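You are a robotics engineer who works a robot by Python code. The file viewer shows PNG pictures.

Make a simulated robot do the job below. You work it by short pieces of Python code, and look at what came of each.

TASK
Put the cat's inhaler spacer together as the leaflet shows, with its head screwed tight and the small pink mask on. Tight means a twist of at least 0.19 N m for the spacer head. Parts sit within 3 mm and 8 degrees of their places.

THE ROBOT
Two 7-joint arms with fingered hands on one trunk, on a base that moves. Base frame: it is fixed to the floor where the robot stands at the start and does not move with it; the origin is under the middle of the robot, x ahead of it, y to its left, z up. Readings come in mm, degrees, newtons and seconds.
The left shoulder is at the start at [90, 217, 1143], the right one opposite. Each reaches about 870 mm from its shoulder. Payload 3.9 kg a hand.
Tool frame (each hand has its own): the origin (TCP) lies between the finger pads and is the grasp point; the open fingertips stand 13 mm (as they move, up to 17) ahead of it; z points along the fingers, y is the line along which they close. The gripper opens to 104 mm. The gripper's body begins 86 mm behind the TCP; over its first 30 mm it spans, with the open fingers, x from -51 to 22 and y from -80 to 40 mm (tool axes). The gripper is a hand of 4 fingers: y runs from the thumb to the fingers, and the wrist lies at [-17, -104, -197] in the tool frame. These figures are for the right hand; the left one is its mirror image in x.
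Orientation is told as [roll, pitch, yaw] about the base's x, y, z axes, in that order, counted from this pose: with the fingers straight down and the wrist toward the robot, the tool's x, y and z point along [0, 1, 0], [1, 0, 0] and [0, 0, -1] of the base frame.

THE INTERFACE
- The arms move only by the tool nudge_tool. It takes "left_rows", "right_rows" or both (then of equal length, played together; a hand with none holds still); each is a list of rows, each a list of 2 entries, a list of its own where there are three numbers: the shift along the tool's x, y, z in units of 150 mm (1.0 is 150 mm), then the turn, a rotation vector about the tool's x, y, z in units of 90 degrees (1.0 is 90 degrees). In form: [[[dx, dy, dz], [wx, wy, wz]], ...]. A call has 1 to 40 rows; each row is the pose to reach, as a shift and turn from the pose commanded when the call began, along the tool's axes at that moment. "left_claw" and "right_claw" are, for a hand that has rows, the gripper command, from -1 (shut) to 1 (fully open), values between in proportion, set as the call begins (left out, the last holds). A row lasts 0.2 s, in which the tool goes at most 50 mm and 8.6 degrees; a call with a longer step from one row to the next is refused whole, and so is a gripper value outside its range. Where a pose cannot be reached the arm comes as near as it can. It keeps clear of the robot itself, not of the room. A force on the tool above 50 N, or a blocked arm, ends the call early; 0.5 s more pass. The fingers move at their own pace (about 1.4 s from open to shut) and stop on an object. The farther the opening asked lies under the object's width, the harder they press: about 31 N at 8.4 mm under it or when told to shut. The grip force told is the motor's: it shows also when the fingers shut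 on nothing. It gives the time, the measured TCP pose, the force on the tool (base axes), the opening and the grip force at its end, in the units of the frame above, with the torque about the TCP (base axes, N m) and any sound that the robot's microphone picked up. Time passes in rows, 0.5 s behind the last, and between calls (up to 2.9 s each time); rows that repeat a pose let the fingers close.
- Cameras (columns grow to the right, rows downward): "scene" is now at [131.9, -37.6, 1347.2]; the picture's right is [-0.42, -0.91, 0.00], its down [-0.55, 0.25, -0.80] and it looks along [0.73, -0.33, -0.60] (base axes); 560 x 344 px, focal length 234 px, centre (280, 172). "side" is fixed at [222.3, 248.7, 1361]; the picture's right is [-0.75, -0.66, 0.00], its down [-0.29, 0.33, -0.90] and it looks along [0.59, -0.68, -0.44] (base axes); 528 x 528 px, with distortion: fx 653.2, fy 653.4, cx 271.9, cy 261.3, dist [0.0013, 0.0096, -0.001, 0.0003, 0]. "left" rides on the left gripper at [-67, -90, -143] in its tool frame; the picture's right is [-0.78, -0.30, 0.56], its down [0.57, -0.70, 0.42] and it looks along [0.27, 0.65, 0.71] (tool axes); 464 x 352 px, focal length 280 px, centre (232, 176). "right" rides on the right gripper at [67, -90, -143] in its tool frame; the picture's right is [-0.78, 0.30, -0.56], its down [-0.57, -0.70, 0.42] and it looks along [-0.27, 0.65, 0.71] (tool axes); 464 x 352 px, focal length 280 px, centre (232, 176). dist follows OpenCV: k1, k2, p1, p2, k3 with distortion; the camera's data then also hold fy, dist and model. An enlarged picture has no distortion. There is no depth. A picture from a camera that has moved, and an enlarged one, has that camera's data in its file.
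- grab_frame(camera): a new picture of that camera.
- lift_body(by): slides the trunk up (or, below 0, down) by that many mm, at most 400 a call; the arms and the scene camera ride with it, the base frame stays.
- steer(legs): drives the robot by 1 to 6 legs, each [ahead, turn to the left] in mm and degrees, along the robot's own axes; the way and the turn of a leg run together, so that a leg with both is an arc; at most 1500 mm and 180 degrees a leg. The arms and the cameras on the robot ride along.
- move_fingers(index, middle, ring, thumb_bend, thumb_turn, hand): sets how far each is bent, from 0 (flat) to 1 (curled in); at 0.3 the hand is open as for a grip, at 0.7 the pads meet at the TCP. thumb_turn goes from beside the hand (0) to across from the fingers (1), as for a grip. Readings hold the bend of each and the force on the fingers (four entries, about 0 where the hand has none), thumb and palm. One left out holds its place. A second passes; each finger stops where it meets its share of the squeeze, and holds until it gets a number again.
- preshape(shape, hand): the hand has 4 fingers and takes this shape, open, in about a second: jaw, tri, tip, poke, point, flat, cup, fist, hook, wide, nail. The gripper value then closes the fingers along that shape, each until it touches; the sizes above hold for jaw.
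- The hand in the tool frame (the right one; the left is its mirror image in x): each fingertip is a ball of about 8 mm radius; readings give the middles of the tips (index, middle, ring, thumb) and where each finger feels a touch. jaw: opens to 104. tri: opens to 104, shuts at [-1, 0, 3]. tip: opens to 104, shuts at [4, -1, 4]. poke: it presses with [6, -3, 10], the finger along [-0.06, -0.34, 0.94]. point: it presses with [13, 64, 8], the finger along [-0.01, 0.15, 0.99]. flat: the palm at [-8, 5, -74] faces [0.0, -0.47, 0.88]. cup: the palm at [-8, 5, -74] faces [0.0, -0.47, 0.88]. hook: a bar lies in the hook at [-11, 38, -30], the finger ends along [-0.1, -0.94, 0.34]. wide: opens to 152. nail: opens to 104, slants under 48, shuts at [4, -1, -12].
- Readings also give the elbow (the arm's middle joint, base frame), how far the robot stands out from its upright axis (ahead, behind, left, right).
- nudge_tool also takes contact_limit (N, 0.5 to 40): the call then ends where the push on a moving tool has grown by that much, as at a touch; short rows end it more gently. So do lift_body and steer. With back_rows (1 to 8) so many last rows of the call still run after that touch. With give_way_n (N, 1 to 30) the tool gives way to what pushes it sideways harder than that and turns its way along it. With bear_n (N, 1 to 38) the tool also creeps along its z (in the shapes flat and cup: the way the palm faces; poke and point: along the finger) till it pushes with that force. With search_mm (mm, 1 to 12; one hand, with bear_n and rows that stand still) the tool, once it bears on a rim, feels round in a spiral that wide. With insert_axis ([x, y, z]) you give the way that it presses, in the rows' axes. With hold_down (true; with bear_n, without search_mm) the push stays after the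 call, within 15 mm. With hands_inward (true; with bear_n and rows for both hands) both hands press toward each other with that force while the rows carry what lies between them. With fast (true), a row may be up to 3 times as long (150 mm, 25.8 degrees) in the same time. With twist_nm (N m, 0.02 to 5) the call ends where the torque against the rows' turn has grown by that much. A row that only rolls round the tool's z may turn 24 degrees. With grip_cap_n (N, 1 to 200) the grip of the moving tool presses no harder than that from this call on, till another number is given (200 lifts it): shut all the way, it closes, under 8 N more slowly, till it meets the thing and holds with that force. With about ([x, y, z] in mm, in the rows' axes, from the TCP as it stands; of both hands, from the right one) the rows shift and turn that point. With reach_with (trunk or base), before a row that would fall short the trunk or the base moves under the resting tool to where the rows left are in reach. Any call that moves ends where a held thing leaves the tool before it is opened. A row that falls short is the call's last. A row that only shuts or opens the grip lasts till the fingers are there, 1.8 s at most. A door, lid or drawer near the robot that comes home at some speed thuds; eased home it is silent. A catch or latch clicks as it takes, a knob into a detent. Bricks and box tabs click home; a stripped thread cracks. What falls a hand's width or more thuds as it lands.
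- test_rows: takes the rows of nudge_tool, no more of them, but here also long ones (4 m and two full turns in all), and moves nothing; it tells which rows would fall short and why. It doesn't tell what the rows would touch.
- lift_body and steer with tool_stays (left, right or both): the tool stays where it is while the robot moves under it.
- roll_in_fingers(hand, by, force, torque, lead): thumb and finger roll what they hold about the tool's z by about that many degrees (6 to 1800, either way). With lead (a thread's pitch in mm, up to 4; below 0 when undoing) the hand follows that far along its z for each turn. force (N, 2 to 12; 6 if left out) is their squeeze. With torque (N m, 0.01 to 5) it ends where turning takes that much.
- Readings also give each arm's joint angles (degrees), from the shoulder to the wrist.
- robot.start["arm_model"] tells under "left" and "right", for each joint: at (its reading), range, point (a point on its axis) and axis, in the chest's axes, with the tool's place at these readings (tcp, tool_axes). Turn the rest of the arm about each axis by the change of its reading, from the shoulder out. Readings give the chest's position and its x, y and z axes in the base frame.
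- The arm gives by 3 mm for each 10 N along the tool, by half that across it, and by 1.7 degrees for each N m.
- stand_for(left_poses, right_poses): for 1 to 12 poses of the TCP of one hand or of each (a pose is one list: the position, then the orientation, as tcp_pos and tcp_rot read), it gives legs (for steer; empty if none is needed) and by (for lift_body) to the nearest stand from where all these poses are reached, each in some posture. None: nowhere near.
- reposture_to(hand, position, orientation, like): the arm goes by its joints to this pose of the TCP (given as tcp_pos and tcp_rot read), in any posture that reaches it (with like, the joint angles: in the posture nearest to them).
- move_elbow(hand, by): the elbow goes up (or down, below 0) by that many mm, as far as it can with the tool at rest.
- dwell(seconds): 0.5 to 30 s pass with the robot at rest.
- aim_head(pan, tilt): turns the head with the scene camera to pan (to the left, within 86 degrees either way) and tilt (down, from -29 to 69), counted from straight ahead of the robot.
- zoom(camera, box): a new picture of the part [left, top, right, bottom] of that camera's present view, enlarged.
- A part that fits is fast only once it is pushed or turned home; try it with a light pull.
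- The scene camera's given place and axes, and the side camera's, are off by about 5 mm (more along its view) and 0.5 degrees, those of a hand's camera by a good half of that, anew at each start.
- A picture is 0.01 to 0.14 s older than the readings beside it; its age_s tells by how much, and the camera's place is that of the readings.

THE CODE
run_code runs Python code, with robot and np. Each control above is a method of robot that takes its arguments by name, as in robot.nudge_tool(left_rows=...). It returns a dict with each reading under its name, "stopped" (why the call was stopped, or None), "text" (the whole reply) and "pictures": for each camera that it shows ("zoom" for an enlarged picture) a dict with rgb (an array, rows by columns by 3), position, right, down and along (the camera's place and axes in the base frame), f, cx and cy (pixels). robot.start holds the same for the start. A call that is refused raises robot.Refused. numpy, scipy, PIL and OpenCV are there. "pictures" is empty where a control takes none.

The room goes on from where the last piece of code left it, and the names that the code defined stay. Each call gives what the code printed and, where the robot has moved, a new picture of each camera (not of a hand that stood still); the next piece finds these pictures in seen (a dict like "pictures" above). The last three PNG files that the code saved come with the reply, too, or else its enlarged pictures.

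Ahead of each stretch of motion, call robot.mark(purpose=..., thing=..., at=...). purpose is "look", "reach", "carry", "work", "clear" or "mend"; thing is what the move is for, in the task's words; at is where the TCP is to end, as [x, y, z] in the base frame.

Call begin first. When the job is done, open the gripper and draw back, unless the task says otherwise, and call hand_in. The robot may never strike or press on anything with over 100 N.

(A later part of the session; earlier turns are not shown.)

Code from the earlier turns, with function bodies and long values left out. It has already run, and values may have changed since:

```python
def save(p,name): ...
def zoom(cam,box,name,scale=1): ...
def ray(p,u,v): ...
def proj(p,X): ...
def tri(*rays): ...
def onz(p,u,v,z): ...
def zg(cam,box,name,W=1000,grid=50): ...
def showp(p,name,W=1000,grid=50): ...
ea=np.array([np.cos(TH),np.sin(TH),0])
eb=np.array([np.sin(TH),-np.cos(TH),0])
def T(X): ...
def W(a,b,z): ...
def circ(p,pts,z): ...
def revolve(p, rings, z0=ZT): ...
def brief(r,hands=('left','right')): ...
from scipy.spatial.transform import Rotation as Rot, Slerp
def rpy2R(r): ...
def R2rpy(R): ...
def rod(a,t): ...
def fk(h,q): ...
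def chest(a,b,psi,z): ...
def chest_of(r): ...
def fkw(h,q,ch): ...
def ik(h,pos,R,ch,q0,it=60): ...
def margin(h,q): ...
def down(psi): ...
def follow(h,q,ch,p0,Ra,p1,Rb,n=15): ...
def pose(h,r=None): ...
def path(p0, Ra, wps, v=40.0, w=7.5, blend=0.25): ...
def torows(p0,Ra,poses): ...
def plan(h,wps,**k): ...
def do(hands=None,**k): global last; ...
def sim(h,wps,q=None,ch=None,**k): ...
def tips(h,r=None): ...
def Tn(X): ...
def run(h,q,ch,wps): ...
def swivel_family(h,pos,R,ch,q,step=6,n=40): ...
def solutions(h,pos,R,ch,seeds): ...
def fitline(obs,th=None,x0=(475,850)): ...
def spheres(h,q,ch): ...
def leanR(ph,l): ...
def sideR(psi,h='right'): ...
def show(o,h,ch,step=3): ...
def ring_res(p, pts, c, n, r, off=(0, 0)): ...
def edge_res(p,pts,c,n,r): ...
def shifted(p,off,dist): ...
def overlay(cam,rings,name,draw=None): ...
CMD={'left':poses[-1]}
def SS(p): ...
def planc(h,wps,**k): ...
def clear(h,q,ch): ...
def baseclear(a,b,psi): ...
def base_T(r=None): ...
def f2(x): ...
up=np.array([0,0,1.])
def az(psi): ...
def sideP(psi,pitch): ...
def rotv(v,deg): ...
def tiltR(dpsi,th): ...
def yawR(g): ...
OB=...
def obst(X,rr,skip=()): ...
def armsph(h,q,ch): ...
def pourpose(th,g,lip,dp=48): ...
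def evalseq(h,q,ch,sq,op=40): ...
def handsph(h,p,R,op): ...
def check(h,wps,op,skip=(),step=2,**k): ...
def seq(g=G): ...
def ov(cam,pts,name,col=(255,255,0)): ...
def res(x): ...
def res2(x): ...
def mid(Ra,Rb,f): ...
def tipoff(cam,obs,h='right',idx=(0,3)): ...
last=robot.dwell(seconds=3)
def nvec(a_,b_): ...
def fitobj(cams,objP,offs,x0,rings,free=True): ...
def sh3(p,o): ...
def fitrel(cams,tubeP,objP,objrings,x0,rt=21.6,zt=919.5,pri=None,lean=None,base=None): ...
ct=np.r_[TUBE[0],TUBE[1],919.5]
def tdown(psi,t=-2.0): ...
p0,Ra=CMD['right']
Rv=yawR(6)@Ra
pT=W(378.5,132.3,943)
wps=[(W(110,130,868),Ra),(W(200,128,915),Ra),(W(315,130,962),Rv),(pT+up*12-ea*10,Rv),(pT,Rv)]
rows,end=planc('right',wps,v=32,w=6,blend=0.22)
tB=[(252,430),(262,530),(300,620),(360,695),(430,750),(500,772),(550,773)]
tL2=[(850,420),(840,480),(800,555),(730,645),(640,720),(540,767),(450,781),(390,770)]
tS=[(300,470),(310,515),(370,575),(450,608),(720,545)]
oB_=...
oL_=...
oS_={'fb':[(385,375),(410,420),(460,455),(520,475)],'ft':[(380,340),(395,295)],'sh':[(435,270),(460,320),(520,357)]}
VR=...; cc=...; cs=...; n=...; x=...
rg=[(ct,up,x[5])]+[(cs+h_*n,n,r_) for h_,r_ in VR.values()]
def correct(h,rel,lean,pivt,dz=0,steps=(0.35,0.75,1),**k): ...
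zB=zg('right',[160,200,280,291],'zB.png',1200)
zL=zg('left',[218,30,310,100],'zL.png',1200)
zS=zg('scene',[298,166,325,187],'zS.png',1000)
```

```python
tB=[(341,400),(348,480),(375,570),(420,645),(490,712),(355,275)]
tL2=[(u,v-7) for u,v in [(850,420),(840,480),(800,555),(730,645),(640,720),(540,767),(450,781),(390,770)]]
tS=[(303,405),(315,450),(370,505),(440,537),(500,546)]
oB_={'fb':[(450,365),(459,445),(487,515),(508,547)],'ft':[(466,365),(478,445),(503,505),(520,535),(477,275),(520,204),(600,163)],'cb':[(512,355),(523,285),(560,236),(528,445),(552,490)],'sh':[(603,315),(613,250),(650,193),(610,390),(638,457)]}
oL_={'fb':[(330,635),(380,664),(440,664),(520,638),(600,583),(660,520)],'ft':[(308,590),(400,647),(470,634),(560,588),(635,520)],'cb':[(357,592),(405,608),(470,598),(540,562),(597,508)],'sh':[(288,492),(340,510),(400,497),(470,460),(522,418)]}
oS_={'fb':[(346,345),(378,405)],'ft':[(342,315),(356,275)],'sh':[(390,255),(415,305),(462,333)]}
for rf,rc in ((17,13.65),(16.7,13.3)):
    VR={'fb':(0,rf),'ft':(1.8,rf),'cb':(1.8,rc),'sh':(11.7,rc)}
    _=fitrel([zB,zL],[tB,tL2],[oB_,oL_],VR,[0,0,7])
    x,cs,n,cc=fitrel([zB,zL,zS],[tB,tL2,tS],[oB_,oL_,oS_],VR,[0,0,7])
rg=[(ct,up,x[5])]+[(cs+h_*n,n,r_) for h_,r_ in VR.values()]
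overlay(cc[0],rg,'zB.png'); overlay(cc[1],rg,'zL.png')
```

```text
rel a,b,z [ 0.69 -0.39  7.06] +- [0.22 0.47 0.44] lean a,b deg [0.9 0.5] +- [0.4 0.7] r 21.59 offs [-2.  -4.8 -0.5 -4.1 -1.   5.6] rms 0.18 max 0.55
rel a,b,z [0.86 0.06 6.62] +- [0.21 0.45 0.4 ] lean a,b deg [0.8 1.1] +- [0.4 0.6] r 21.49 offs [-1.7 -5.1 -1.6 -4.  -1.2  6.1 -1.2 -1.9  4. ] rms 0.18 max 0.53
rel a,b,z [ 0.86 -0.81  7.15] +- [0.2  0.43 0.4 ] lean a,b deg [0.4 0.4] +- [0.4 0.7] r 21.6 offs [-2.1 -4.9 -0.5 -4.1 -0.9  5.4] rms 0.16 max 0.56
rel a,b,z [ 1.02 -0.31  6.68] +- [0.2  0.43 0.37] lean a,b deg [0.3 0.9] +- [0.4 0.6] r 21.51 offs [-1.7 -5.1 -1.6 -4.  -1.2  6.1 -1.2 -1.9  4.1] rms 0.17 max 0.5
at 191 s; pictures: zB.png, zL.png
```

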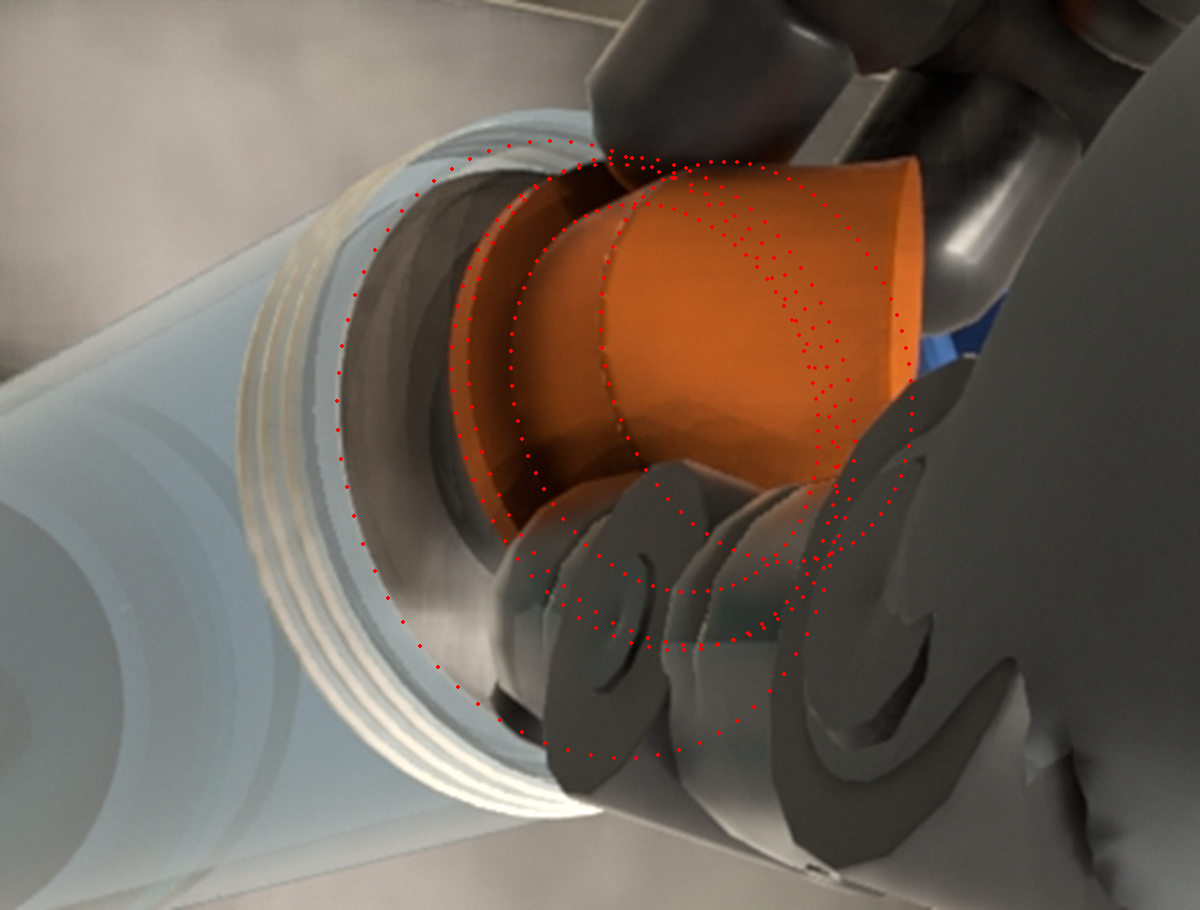

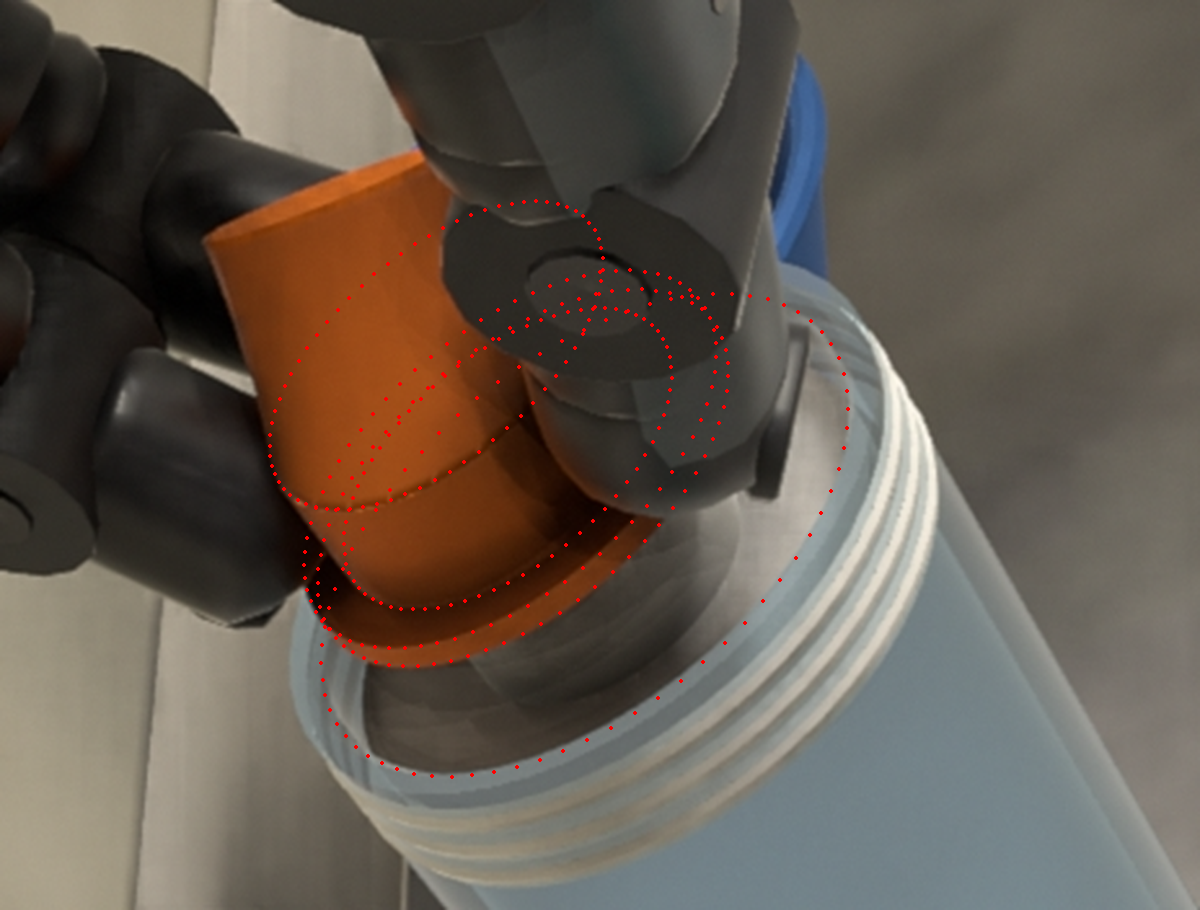

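```python
p0,Ra=CMD['right']
d=-0.85*ea+0.3*eb
ps=[(p0+d-up*dz,Ra) for dz in (0.5,2,3.5,5,6.5,8,9.5,11)]
do(right_rows=torows(p0,Ra,ps),contact_limit=2.5); CMD['right']=ps[-1] if not last['stopped'] else (pose('right')[0],Ra)
print(last['right_fingertips'],last.get('right_touch'))
zB=zg('right',[160,200,280,291],'zB.png',1200)
zL=zg('left',[218,30,310,100],'zL.png',1200)
```

```text
t 192.3 stopped stopped in row 6 (right hand): the force on the tool changed by as much as was asked; the commanded pose now lies on the row's line, as far along as the tool got robot [365.0, -49.7, -31.1] T [ -20.9 -318. ] psi 53.8 chest z 1183.0
right tcp [906.2, -305.6, 933.3] T [379.62 126.93 933.3 ] rot [-4.0, -0.7, -5.4] F [0.5, 0.3, 0.6] M [0.03, 0.0, -0.01] w 20.6 g 6.9 ff [2.9, 3.4, 0.0, 0.0, 6.7, 0.1]
   q [61.8, 32.1, -65.1, 100.7, 37.0, -72.4, 53.2] elbow T [ -59.3   133.99 1087.1 ]
  >> right joints allow a turn about the tool's z of: [60.0, -110.0]
  >> stopped in row 6 (right hand): the force on the tool changed by as much as was asked; the commanded pose now lies on the row's line, as far along as the tool got
[[8.4, 16.2, 3.4], [-11.0, 18.1, 4.6], [-29.9, -3.9, -63.9], [-0.5, -18.9, 4.3]] [[5.6, 10.5, 2.6], [-7.4, 14.5, 9.6], None, [-1.0, -14.3, 3.7]]
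at 192 s; pictures: scene, right, side, zB.png, zL.png
```

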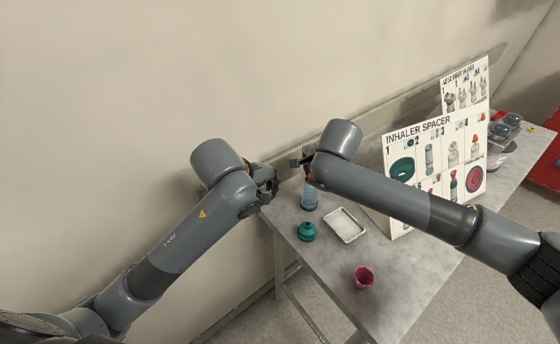

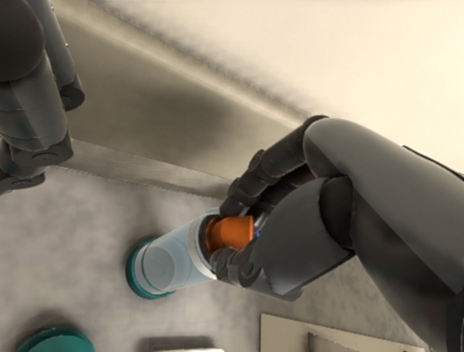

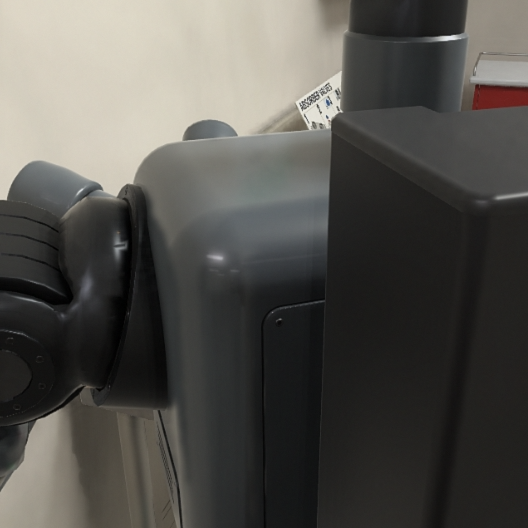

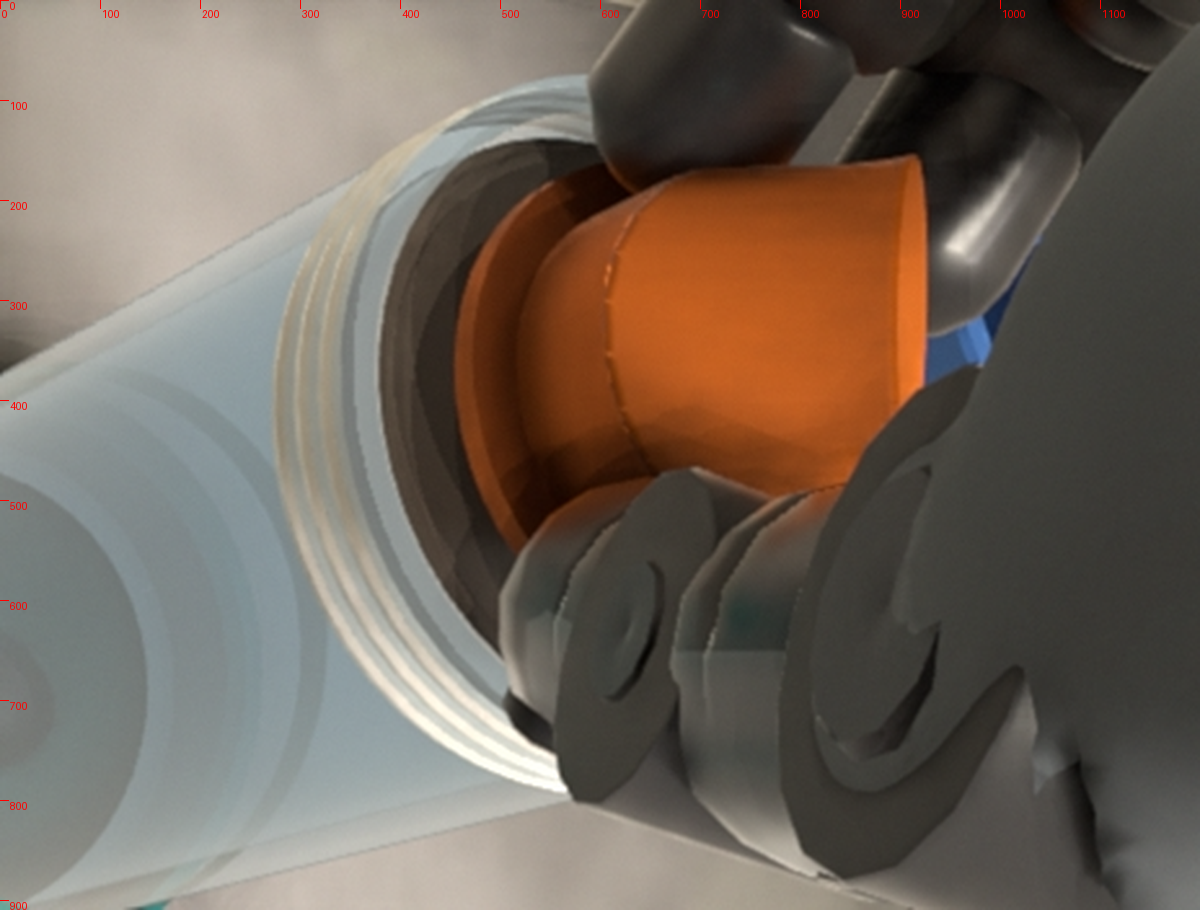

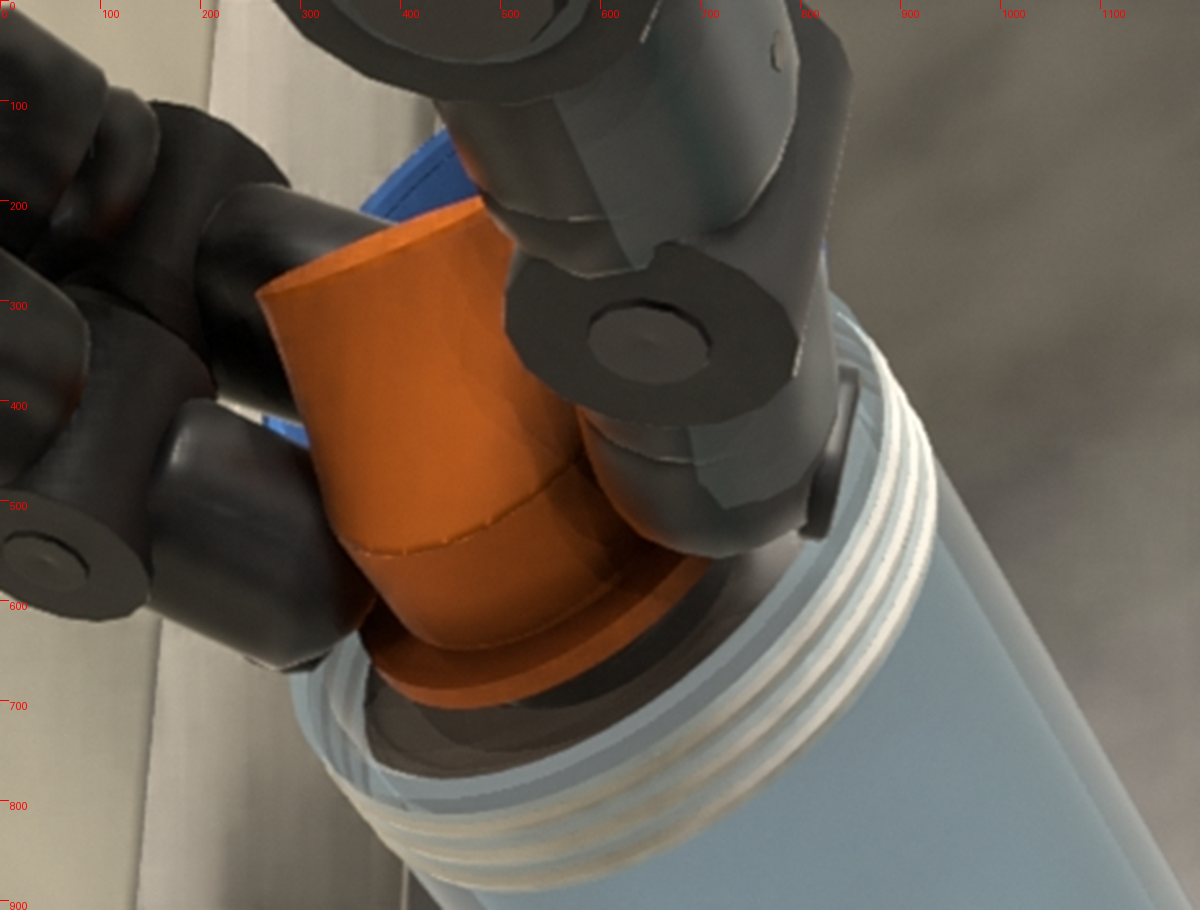

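```python
tB=[(380,380),(388,460),(415,545),(455,605),(500,655),(395,250)]
tL2=[(u,v-2) for u,v in [(840,480),(800,555),(730,645),(640,720),(540,767),(450,781),(390,770)]]
oB_={'fb':[(455,370),(464,450),(492,520),(515,553)],'ft':[(472,368),(484,448),(508,508),(526,540),(482,277),(524,206),(600,168)],'cb':[(518,358),(528,288),(564,238),(534,448),(558,495)],'sh':[(608,318),(618,252),(654,194),(615,393),(644,462)]}
oL_={'fb':[(385,680),(430,706),(490,707),(570,682),(650,626),(710,560)],'ft':[(360,632),(450,690),(520,677),(610,630),(685,560)],'cb':[(410,635),(458,650),(520,641),(590,605),(645,552)],'sh':[(340,538),(395,553),(452,540),(520,504),(578,456)]}
VR={'fb':(0,16.8),'ft':(1.8,16.8),'cb':(1.8,13.45),'sh':(11.7,13.45)}
x,cs,n,cc=fitrel([zB,zL],[tB,tL2],[oB_,oL_],VR,[0,0,1])
rg=[(ct,up,x[5])]+[(cs+h_*n,n,r_) for h_,r_ in VR.values()]
overlay(cc[1],rg,'zL.png')
p,R=pose('right')
for v in ([5,-24,13.3],[-5,-24,13.3],[8,18,12.8],[-11,20,13.3]): print(T(p+R@np.array(v)).round(1))
```

```text
rel a,b,z [-0.42  0.04  2.13] +- [0.19 0.43 0.39] lean a,b deg [1.5 0.7] +- [0.4 0.7] r 21.23 offs [-0.9 -4.7  0.1 -3.8 -1.6  7.9] rms 0.16 max 0.48
[360.5 112.1 919.4]
[355.8 120.9 920.1]
[399.  129.2 920.2]
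[391.8 146.9 921. ]
at 192 s; pictures: zL.png
```

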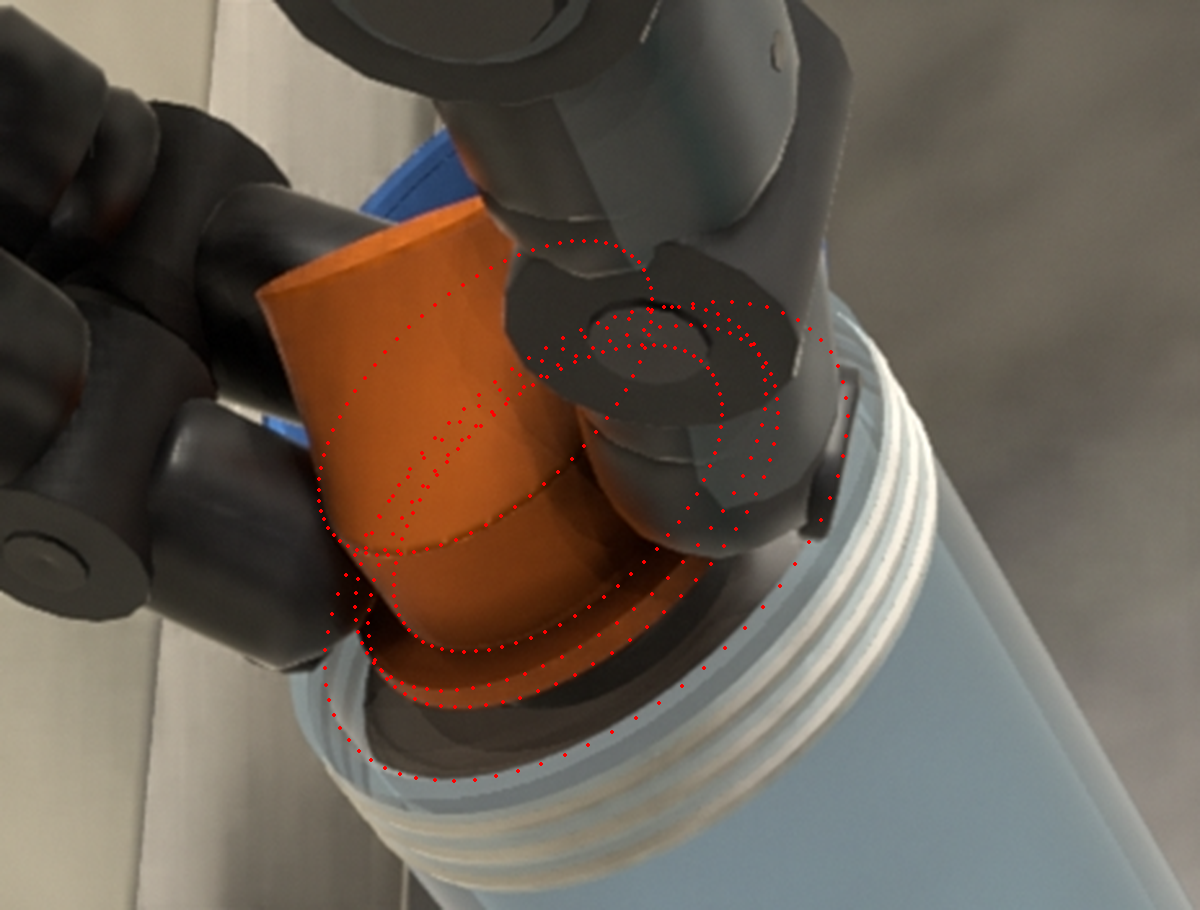

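```python
robot.mark(purpose='work',thing='orange valve (press home)',at=[float(v) for v in CMD['right'][0]+up*2])
p0,Ra=CMD['right']
ps=[(p0+up*dz,Ra) for dz in (0.3,0.6,1.5,5,8,9)]
do(right_rows=torows(p0,Ra,ps),right_claw=2*28/104-1); CMD['right']=ps[-1]
print(last['right_fingertips'],last.get('right_touch'))
zB=zg('right',[160,200,280,291],'zB.png',1200)
zL=zg('left',[218,30,310,100],'zL.png',1200)
```

```text
t 194.5 stopped None robot [365.0, -49.7, -31.1] T [ -20.9 -318. ] psi 53.8 chest z 1183.0
right tcp [904.9, -306.7, 942.8] T [378.   127.44 942.8 ] rot [-4.0, -0.8, -5.4] F [-0.5, -0.5, 0.5] M [0.0, -0.01, 0.02] w 28.2 g 0.0 ff [0.0, 0.1, 0.0, 0.1, 0.0, 0.1]
   q [62.2, 32.4, -64.4, 101.5, 37.7, -73.4, 53.1] elbow T [ -63.17  135.73 1090.6 ]
  >> right joints allow a turn about the tool's z of: [60.0, -120.0]
[[8.5, 21.8, 4.5], [-11.3, 20.9, 5.2], [-29.1, -6.8, -53.5], [0.2, -22.9, 2.8]] None
at 194 s; pictures: scene, right, side, zB.png, zL.png
```

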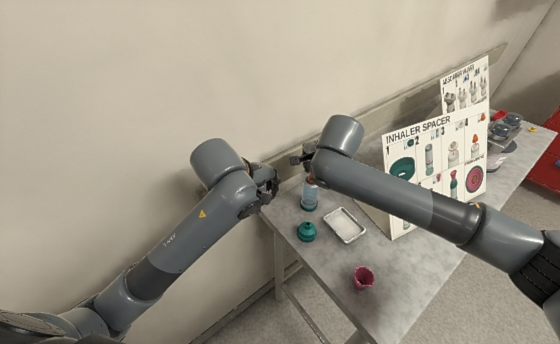

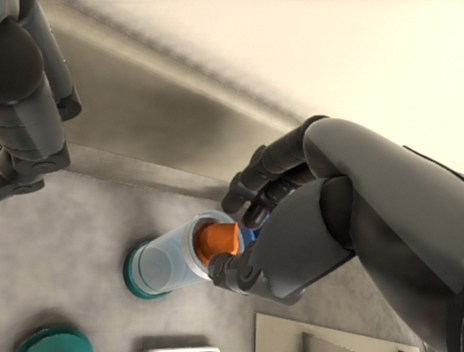

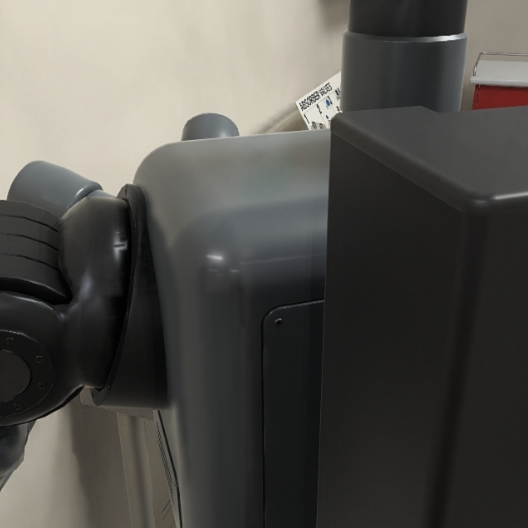

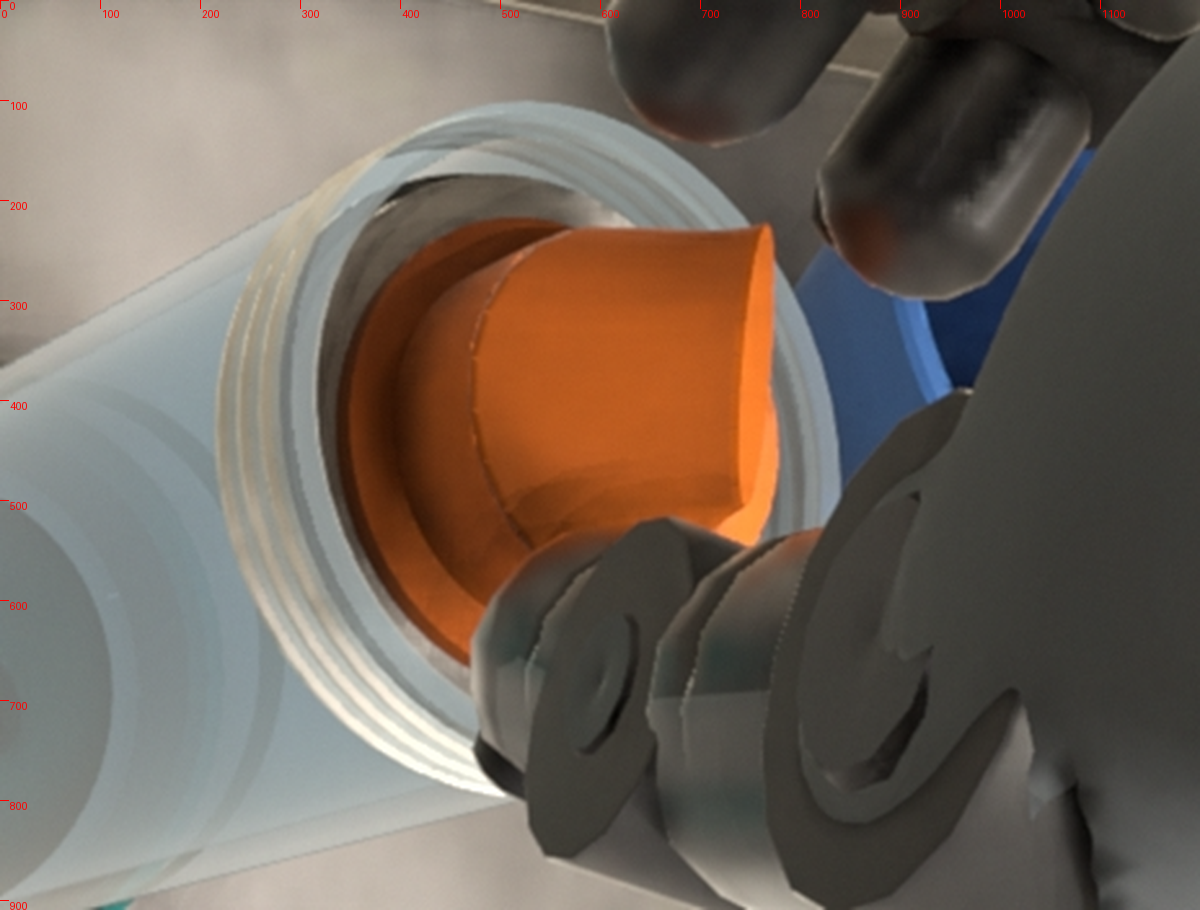

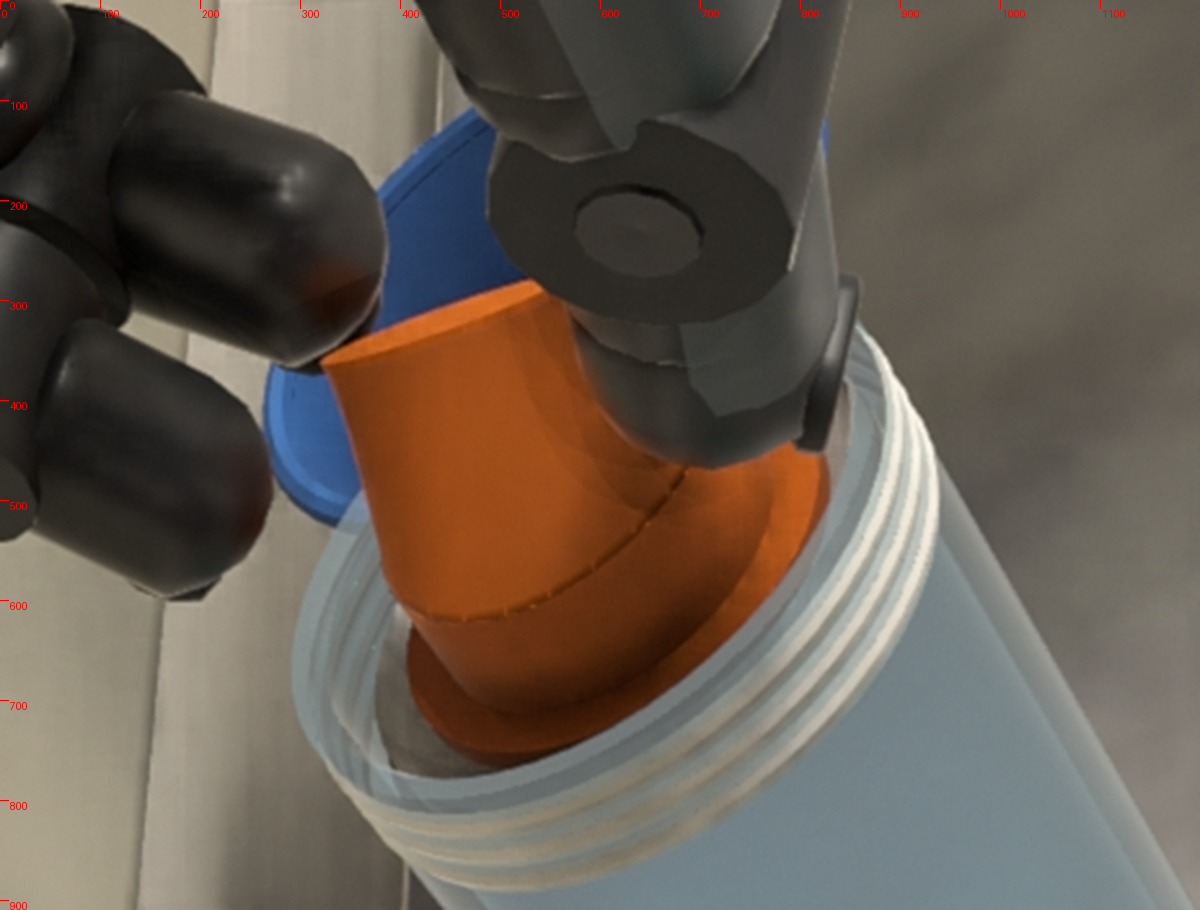

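```python
tB=[(317,400),(325,480),(352,565),(400,640),(465,692),(333,275)]
tL2=[(u,v-2) for u,v in [(850,420),(840,480),(800,555),(730,645),(640,720),(540,767),(450,781),(390,770)]]
oB_={'fb':[(338,430),(348,510),(380,585),(430,640)],'ft':[(350,420),(360,500),(395,580),(465,655),(365,325),(420,255),(510,218)],'cb':[(399,400),(415,320),(455,282),(410,490),(440,560),(483,605)],'sh':[(473,380),(487,305),(530,250),(483,460),(525,540),(779,450),(765,530)]}
oL_={'fb':[(440,742),(500,765)],'ft':[(407,660),(425,715),(500,754),(570,746),(828,490),(815,455)],'cb':[(470,695),(520,714),(600,700),(680,650),(745,580),(772,510)],'sh':[(405,605),(460,620),(530,606),(610,558),(682,478)]}
x,cs,n,cc=fitrel([zB,zL],[tB,tL2],[oB_,oL_],VR,[0,0,-5])
rg=[(ct,up,x[5])]+[(cs+h_*n,n,r_) for h_,r_ in VR.values()]
overlay(cc[1],rg,'zL.png')
```

```text
rel a,b,z [-0.4   0.59 -5.75] +- [0.16 0.35 0.3 ] lean a,b deg [-0.7  0.6] +- [0.4 0.5] r 21.36 offs [ 0.3 -5.5 -1.9 -3.9 -1.1  6.8] rms 0.18 max 0.62
at 194 s; pictures: zL.png
```

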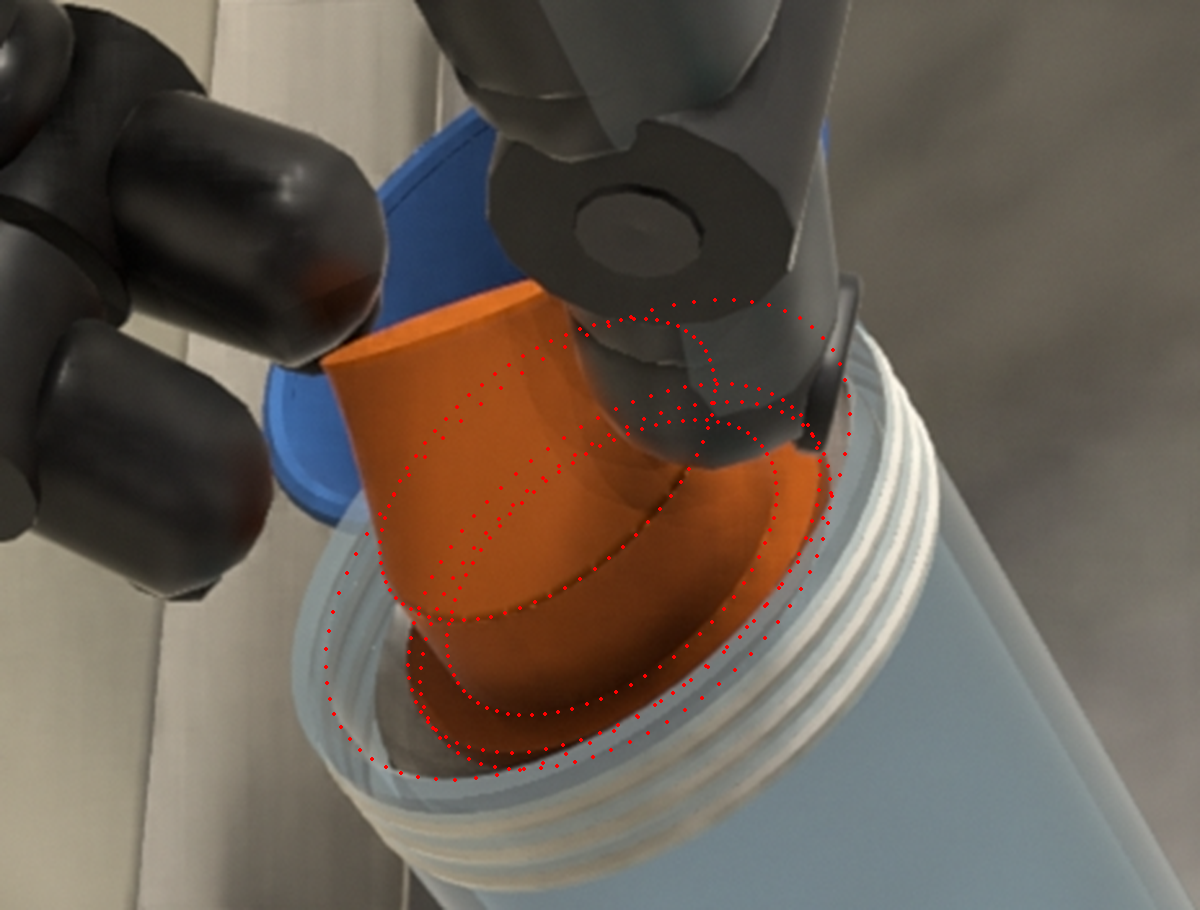

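```python
p0,Ra=CMD['right']
ps=[(p0-up*dz,Ra) for dz in (2,4,4.5,4.5,4.5,5.5,7,8.5,10,11)]
do(right_rows=torows(p0,Ra,ps),right_claw=-1,grip_cap_n=14,contact_limit=12); CMD['right']=ps[-1] if not last['stopped'] else (pose('right')[0],Ra)
print(last['right_fingertips'],last.get('right_touch'))
zB=zg('right',[160,200,280,291],'zB.png',1200)
zL=zg('left',[218,30,310,100],'zL.png',1200)
```

```text
t 196.8 stopped None robot [365.0, -49.7, -31.1] T [ -20.9 -318. ] psi 53.8 chest z 1183.4
right tcp [905.9, -306.3, 938.9] T [379.08 127.46 938.9 ] rot [-4.1, -1.4, -5.4] F [0.4, -1.1, 10.5] M [-0.1, -0.09, -0.02] w 14.0 g 14.1 ff [6.0, 9.9, 0.1, 0.0, 13.0, 0.0]
   q [61.8, 32.0, -64.8, 101.0, 36.5, -72.6, 53.3] elbow T [ -63.27  135.7  1085.  ]
  >> right joints allow a turn about the tool's z of: [60.0, -110.0]
[[7.8, 13.2, 4.1], [-10.3, 14.9, 4.5], [-30.3, -4.7, -63.8], [-0.2, -15.4, 2.0]] [[4.9, 10.4, 5.7], [-7.0, 12.4, 12.5], None, [-2.0, -9.8, 5.3]]
at 197 s; pictures: scene, right, side, zB.png, zL.png
```

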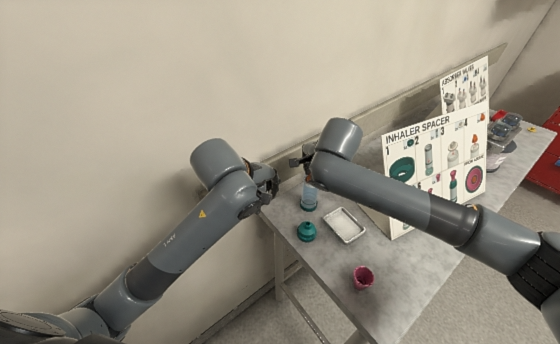

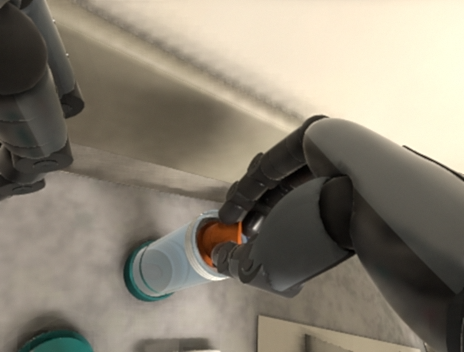

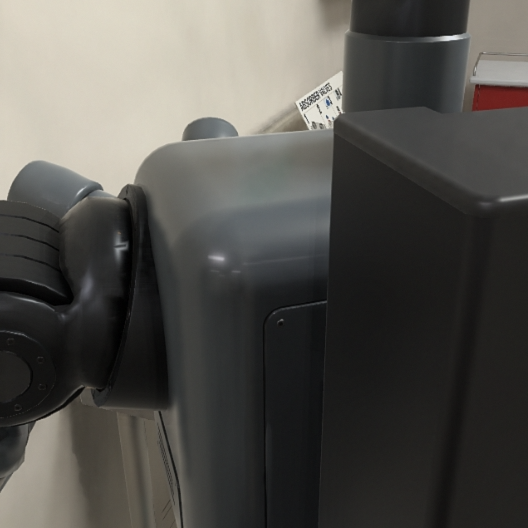

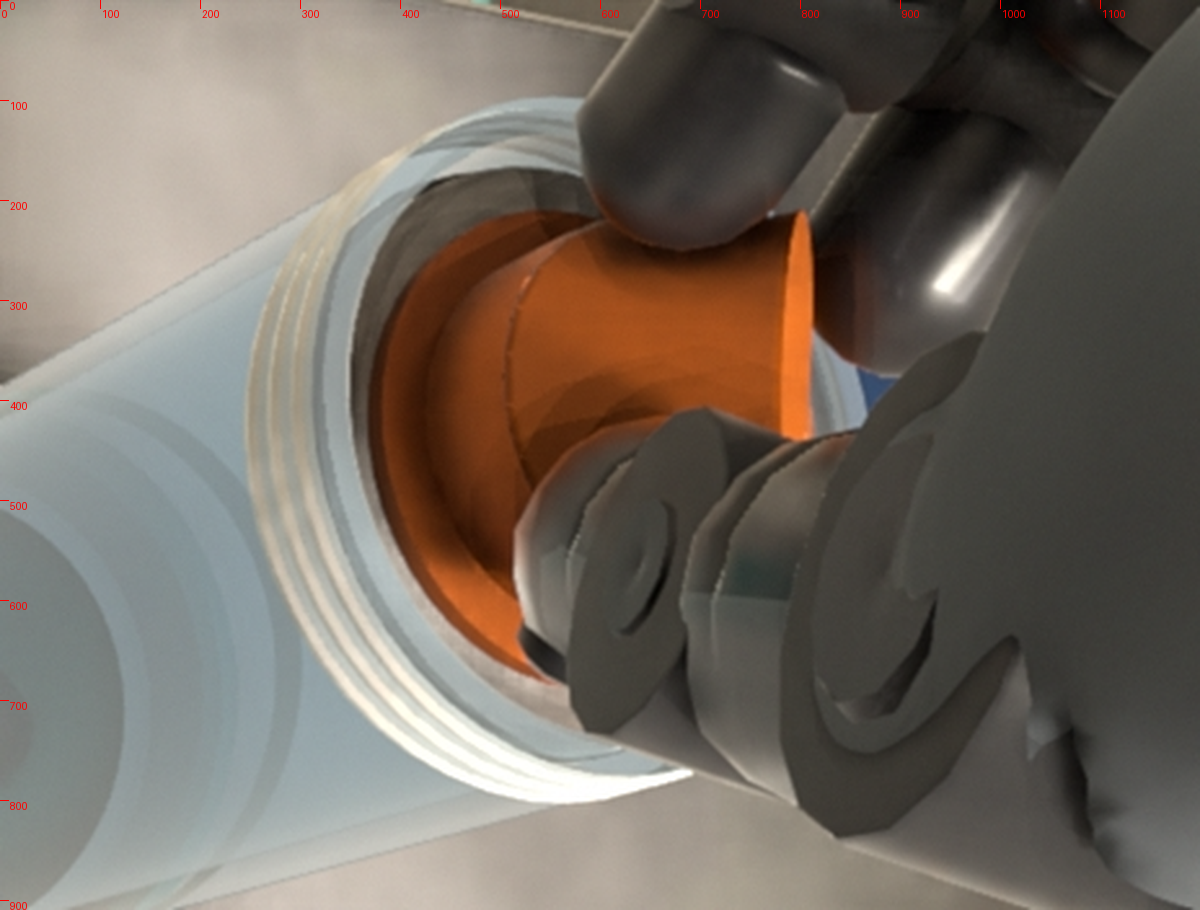

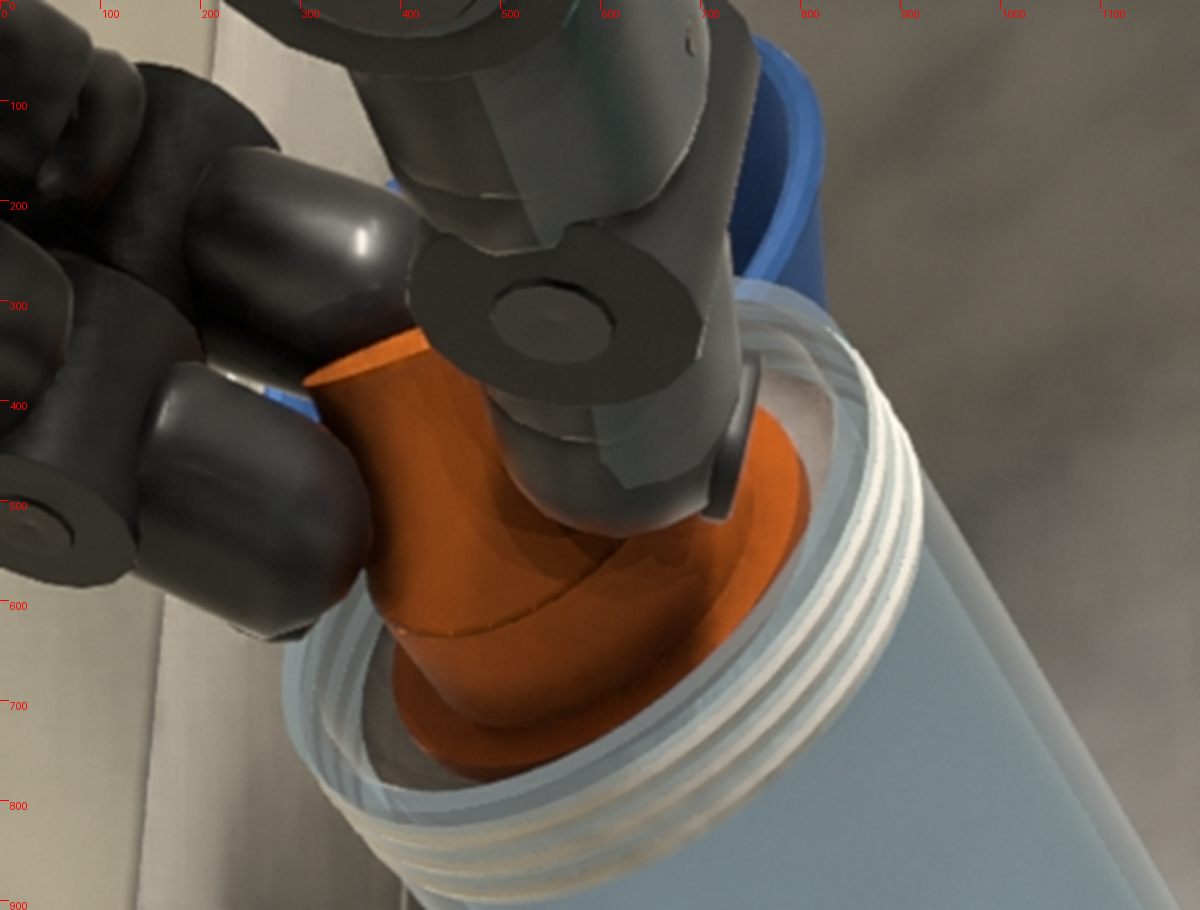

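```python
def sideL(psi,pitch):
    z=az(psi)*np.cos(np.radians(pitch))-up*np.sin(np.radians(pitch)); y=az(psi-90); return np.c_[np.cross(y,z),y,z]
OB.pop('orange',None); OB['tube']=(np.array([380.,132.]),27,940)
ch=chest_of(last); pL,RL=pose('left'); print(T(pL),last['left_joint angles'])
for psi in (70,85,100,115):
  for pitch in (20,35,50):
    Rg_=sideL(psi,pitch); P=W(380,132,865)
    wps=[(P-az(psi)*110+up*45,mid(RL,Rg_,0.8)),(P-az(psi)*55+up*10,Rg_),(P,Rg_)]
    o=sim('left',wps,v=30,w=7,blend=0.2)
    q,e,pts=o[-1]; mm=min(margin('left',x[0]) for x in o); em=max(x[1] for x in o)
    ds=[obst(*handsph('left',*fkw('left',x[0],ch)[:2],75),skip=('head','tube')) for x in o]; d2=[obst(*armsph('left',x[0],ch),skip=('head',)) for x in o]
    print(psi,pitch,'rot',round(np.degrees(Rot.from_matrix(Rg_@RL.T).magnitude())),q.round(),'m',round(mm),'e',round(em,3),{k:min(d[k] for d in ds) for k in ('wall','table','tray','pink')},{k:min(d[k] for d in d2) for k in ('wall','table')},T(pts[3]).round())
```

```text
[386.54 -32.12 939.9 ] [8.1, 29.0, -21.7, 137.5, 17.5, -95.1, 28.5]
70 20 rot 106 [ -8. -21. -20.  84. -94. -42. 157.] m 2 e 0.0 {'wall': 37, 'table': 33, 'tray': 48, 'pink': 59} {'wall': 72, 'table': 62} [ 106. -335.  916.]
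70 35 rot 99 [  2. -13. -30.  88. -65. -64. 134.] m 6 e 0.0 {'wall': 36, 'table': 45, 'tray': 47, 'pink': 89} {'wall': 72, 'table': 105} [ 159. -324.  906.]
70 50 rot 93 [ 13.  -8. -33.  88. -49. -83. 122.] m 6 e 0.0 {'wall': 34, 'table': 46, 'tray': 47, 'pink': 123} {'wall': 71, 'table': 132} [ 201. -292.  912.]
85 20 rot 96 [-12. -22. -16.  91. -80. -22. 137.] m 1 e 0.0 {'wall': 32, 'table': 32, 'tray': 46, 'pink': 108} {'wall': 72, 'table': 70} [  94. -348.  918.]
85 35 rot 88 [ -5. -16. -24.  96. -56. -46. 112.] m 6 e 0.0 {'wall': 32, 'table': 45, 'tray': 46, 'pink': 125} {'wall': 72, 'table': 111} [ 129. -341.  908.]
85 50 rot 80 [  8.  -6. -31.  96. -42. -72. 107.] m 7 e 0.0 {'wall': 31, 'table': 46, 'tray': 45, 'pink': 145} {'wall': 71, 'table': 139} [ 201. -320.  903.]
100 20 rot 87 [-11. -22. -15. 101. -20. -21.  74.] m 1 e 0.0 {'wall': 5, 'table': 32, 'tray': 46, 'pink': 160} {'wall': 65, 'table': 81} [  96. -345.  917.]
100 35 rot 77 [ -6. -17. -19. 102. -31. -40.  81.] m 6 e 0.0 {'wall': 7, 'table': 45, 'tray': 46, 'pink': 167} {'wall': 72, 'table': 117} [ 126. -343.  908.]
100 50 rot 68 [  5.  -4. -27. 102. -29. -63.  88.] m 7 e 0.0 {'wall': 9, 'table': 46, 'tray': 45, 'pink': 176} {'wall': 72, 'table': 146} [ 202. -337.  899.]
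115 20 rot 80 [ -6. -14. -10. 106.  19. -34.  43.] m 7 e 0.0 {'wall': -20, 'table': 33, 'tray': 48, 'pink': 183} {'wall': 9, 'table': 87} [ 142. -353.  903.]
115 35 rot 68 [ -2. -10. -15. 107.  -1. -45.  58.] m 7 e 0.0 {'wall': -14, 'table': 45, 'tray': 47, 'pink': 183} {'wall': 27, 'table': 121} [ 166. -350.  899.]
115 50 rot 57 [  5.  -2. -22. 106. -11. -60.  68.] m 7 e 0.0 {'wall': -14, 'table': 46, 'tray': 47, 'pink': 183} {'wall': 43, 'table': 150} [ 216. -342.  899.]
at 197 s; pictures: none, as the robot has not moved
```

```python
p0,Ra=CMD['right']
Rh=down(8)
pHd=W(308.5,55.3,915)-Rh@np.array([4.3,-1,0])
pm=pose('right')[0]
wps=[(np.r_[p0[:2],940.],Ra),(np.r_[p0[:2],972.],Ra),(W(340,105,968),mid(Ra,Rh,0.5)),(pHd,Rh)]
check('right',wps[1:],32,v=30,w=6,blend=0.2,step=1)
ps=[(p0+up*4,Ra),(p0+up*7,Ra),(p0+up*9,Ra)]
ps+=path(*ps[-1],wps[1:],v=30,w=6,blend=0.2)
robot.mark(purpose='reach',thing='green spacer head',at=[float(v) for v in W(308.5,55.3,848)])
do(right_rows=torows(p0,Ra,ps),right_claw=2*34/104-1); CMD['right']=ps[-1]
zL=zg('left',[218,30,310,100],'zL.png',1000)
zH=zg('left',[335,125,435,215],'zH.png',1000)
zB=zg('right',[130,200,260,310],'zB.png',1000)
```

```text
[380. 127. 947.] m 42 e 0.0 {'tube': -6, 'wall': 43} arm {}
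[376. 125. 962.] m 40 e 0.0 {'tube': 10} arm {}
[363. 118. 970.] m 37 e 0.0 {'tube': 18} arm {}
[344. 106. 965.] m 32 e 0.0 {'tube': 13} arm {}
[331.  91. 952.] m 28 e 0.0 {'tube': 5} arm {}
[320.  75. 933.] m 26 e 0.0 {'tube': 8} arm {}
[312.  64. 920.] m 24 e 0.0 {'tube': 23} arm {}
[309.  60. 915.] m 24 e 0.0 {'tube': 28} arm {}
[309.  60. 915.] m 24 e 0.0 {'tube': 28} arm {}
t 199.3 stopped None robot [365.0, -49.7, -31.1] T [ -20.9 -318. ] psi 53.8 chest z 1183.5
right tcp [813.9, -270.8, 915.4] T [307.9   59.21 915.4 ] rot [-0.2, 0.1, 14.7] F [-0.7, 0.3, -0.6] M [0.0, 0.0, 0.03] w 35.2 g 0.0 ff [0.1, 0.0, 0.0, 0.0, 0.0, 0.1]
   q [52.0, 43.6, -63.4, 120.2, 43.1, -65.2, 39.4] elbow T [-136.35  141.98 1071.4 ]
  >> right joints allow a turn about the tool's z of: [60.0, -200.0]
at 199 s; pictures: scene, right, side, zL.png, zH.png, zB.png
```

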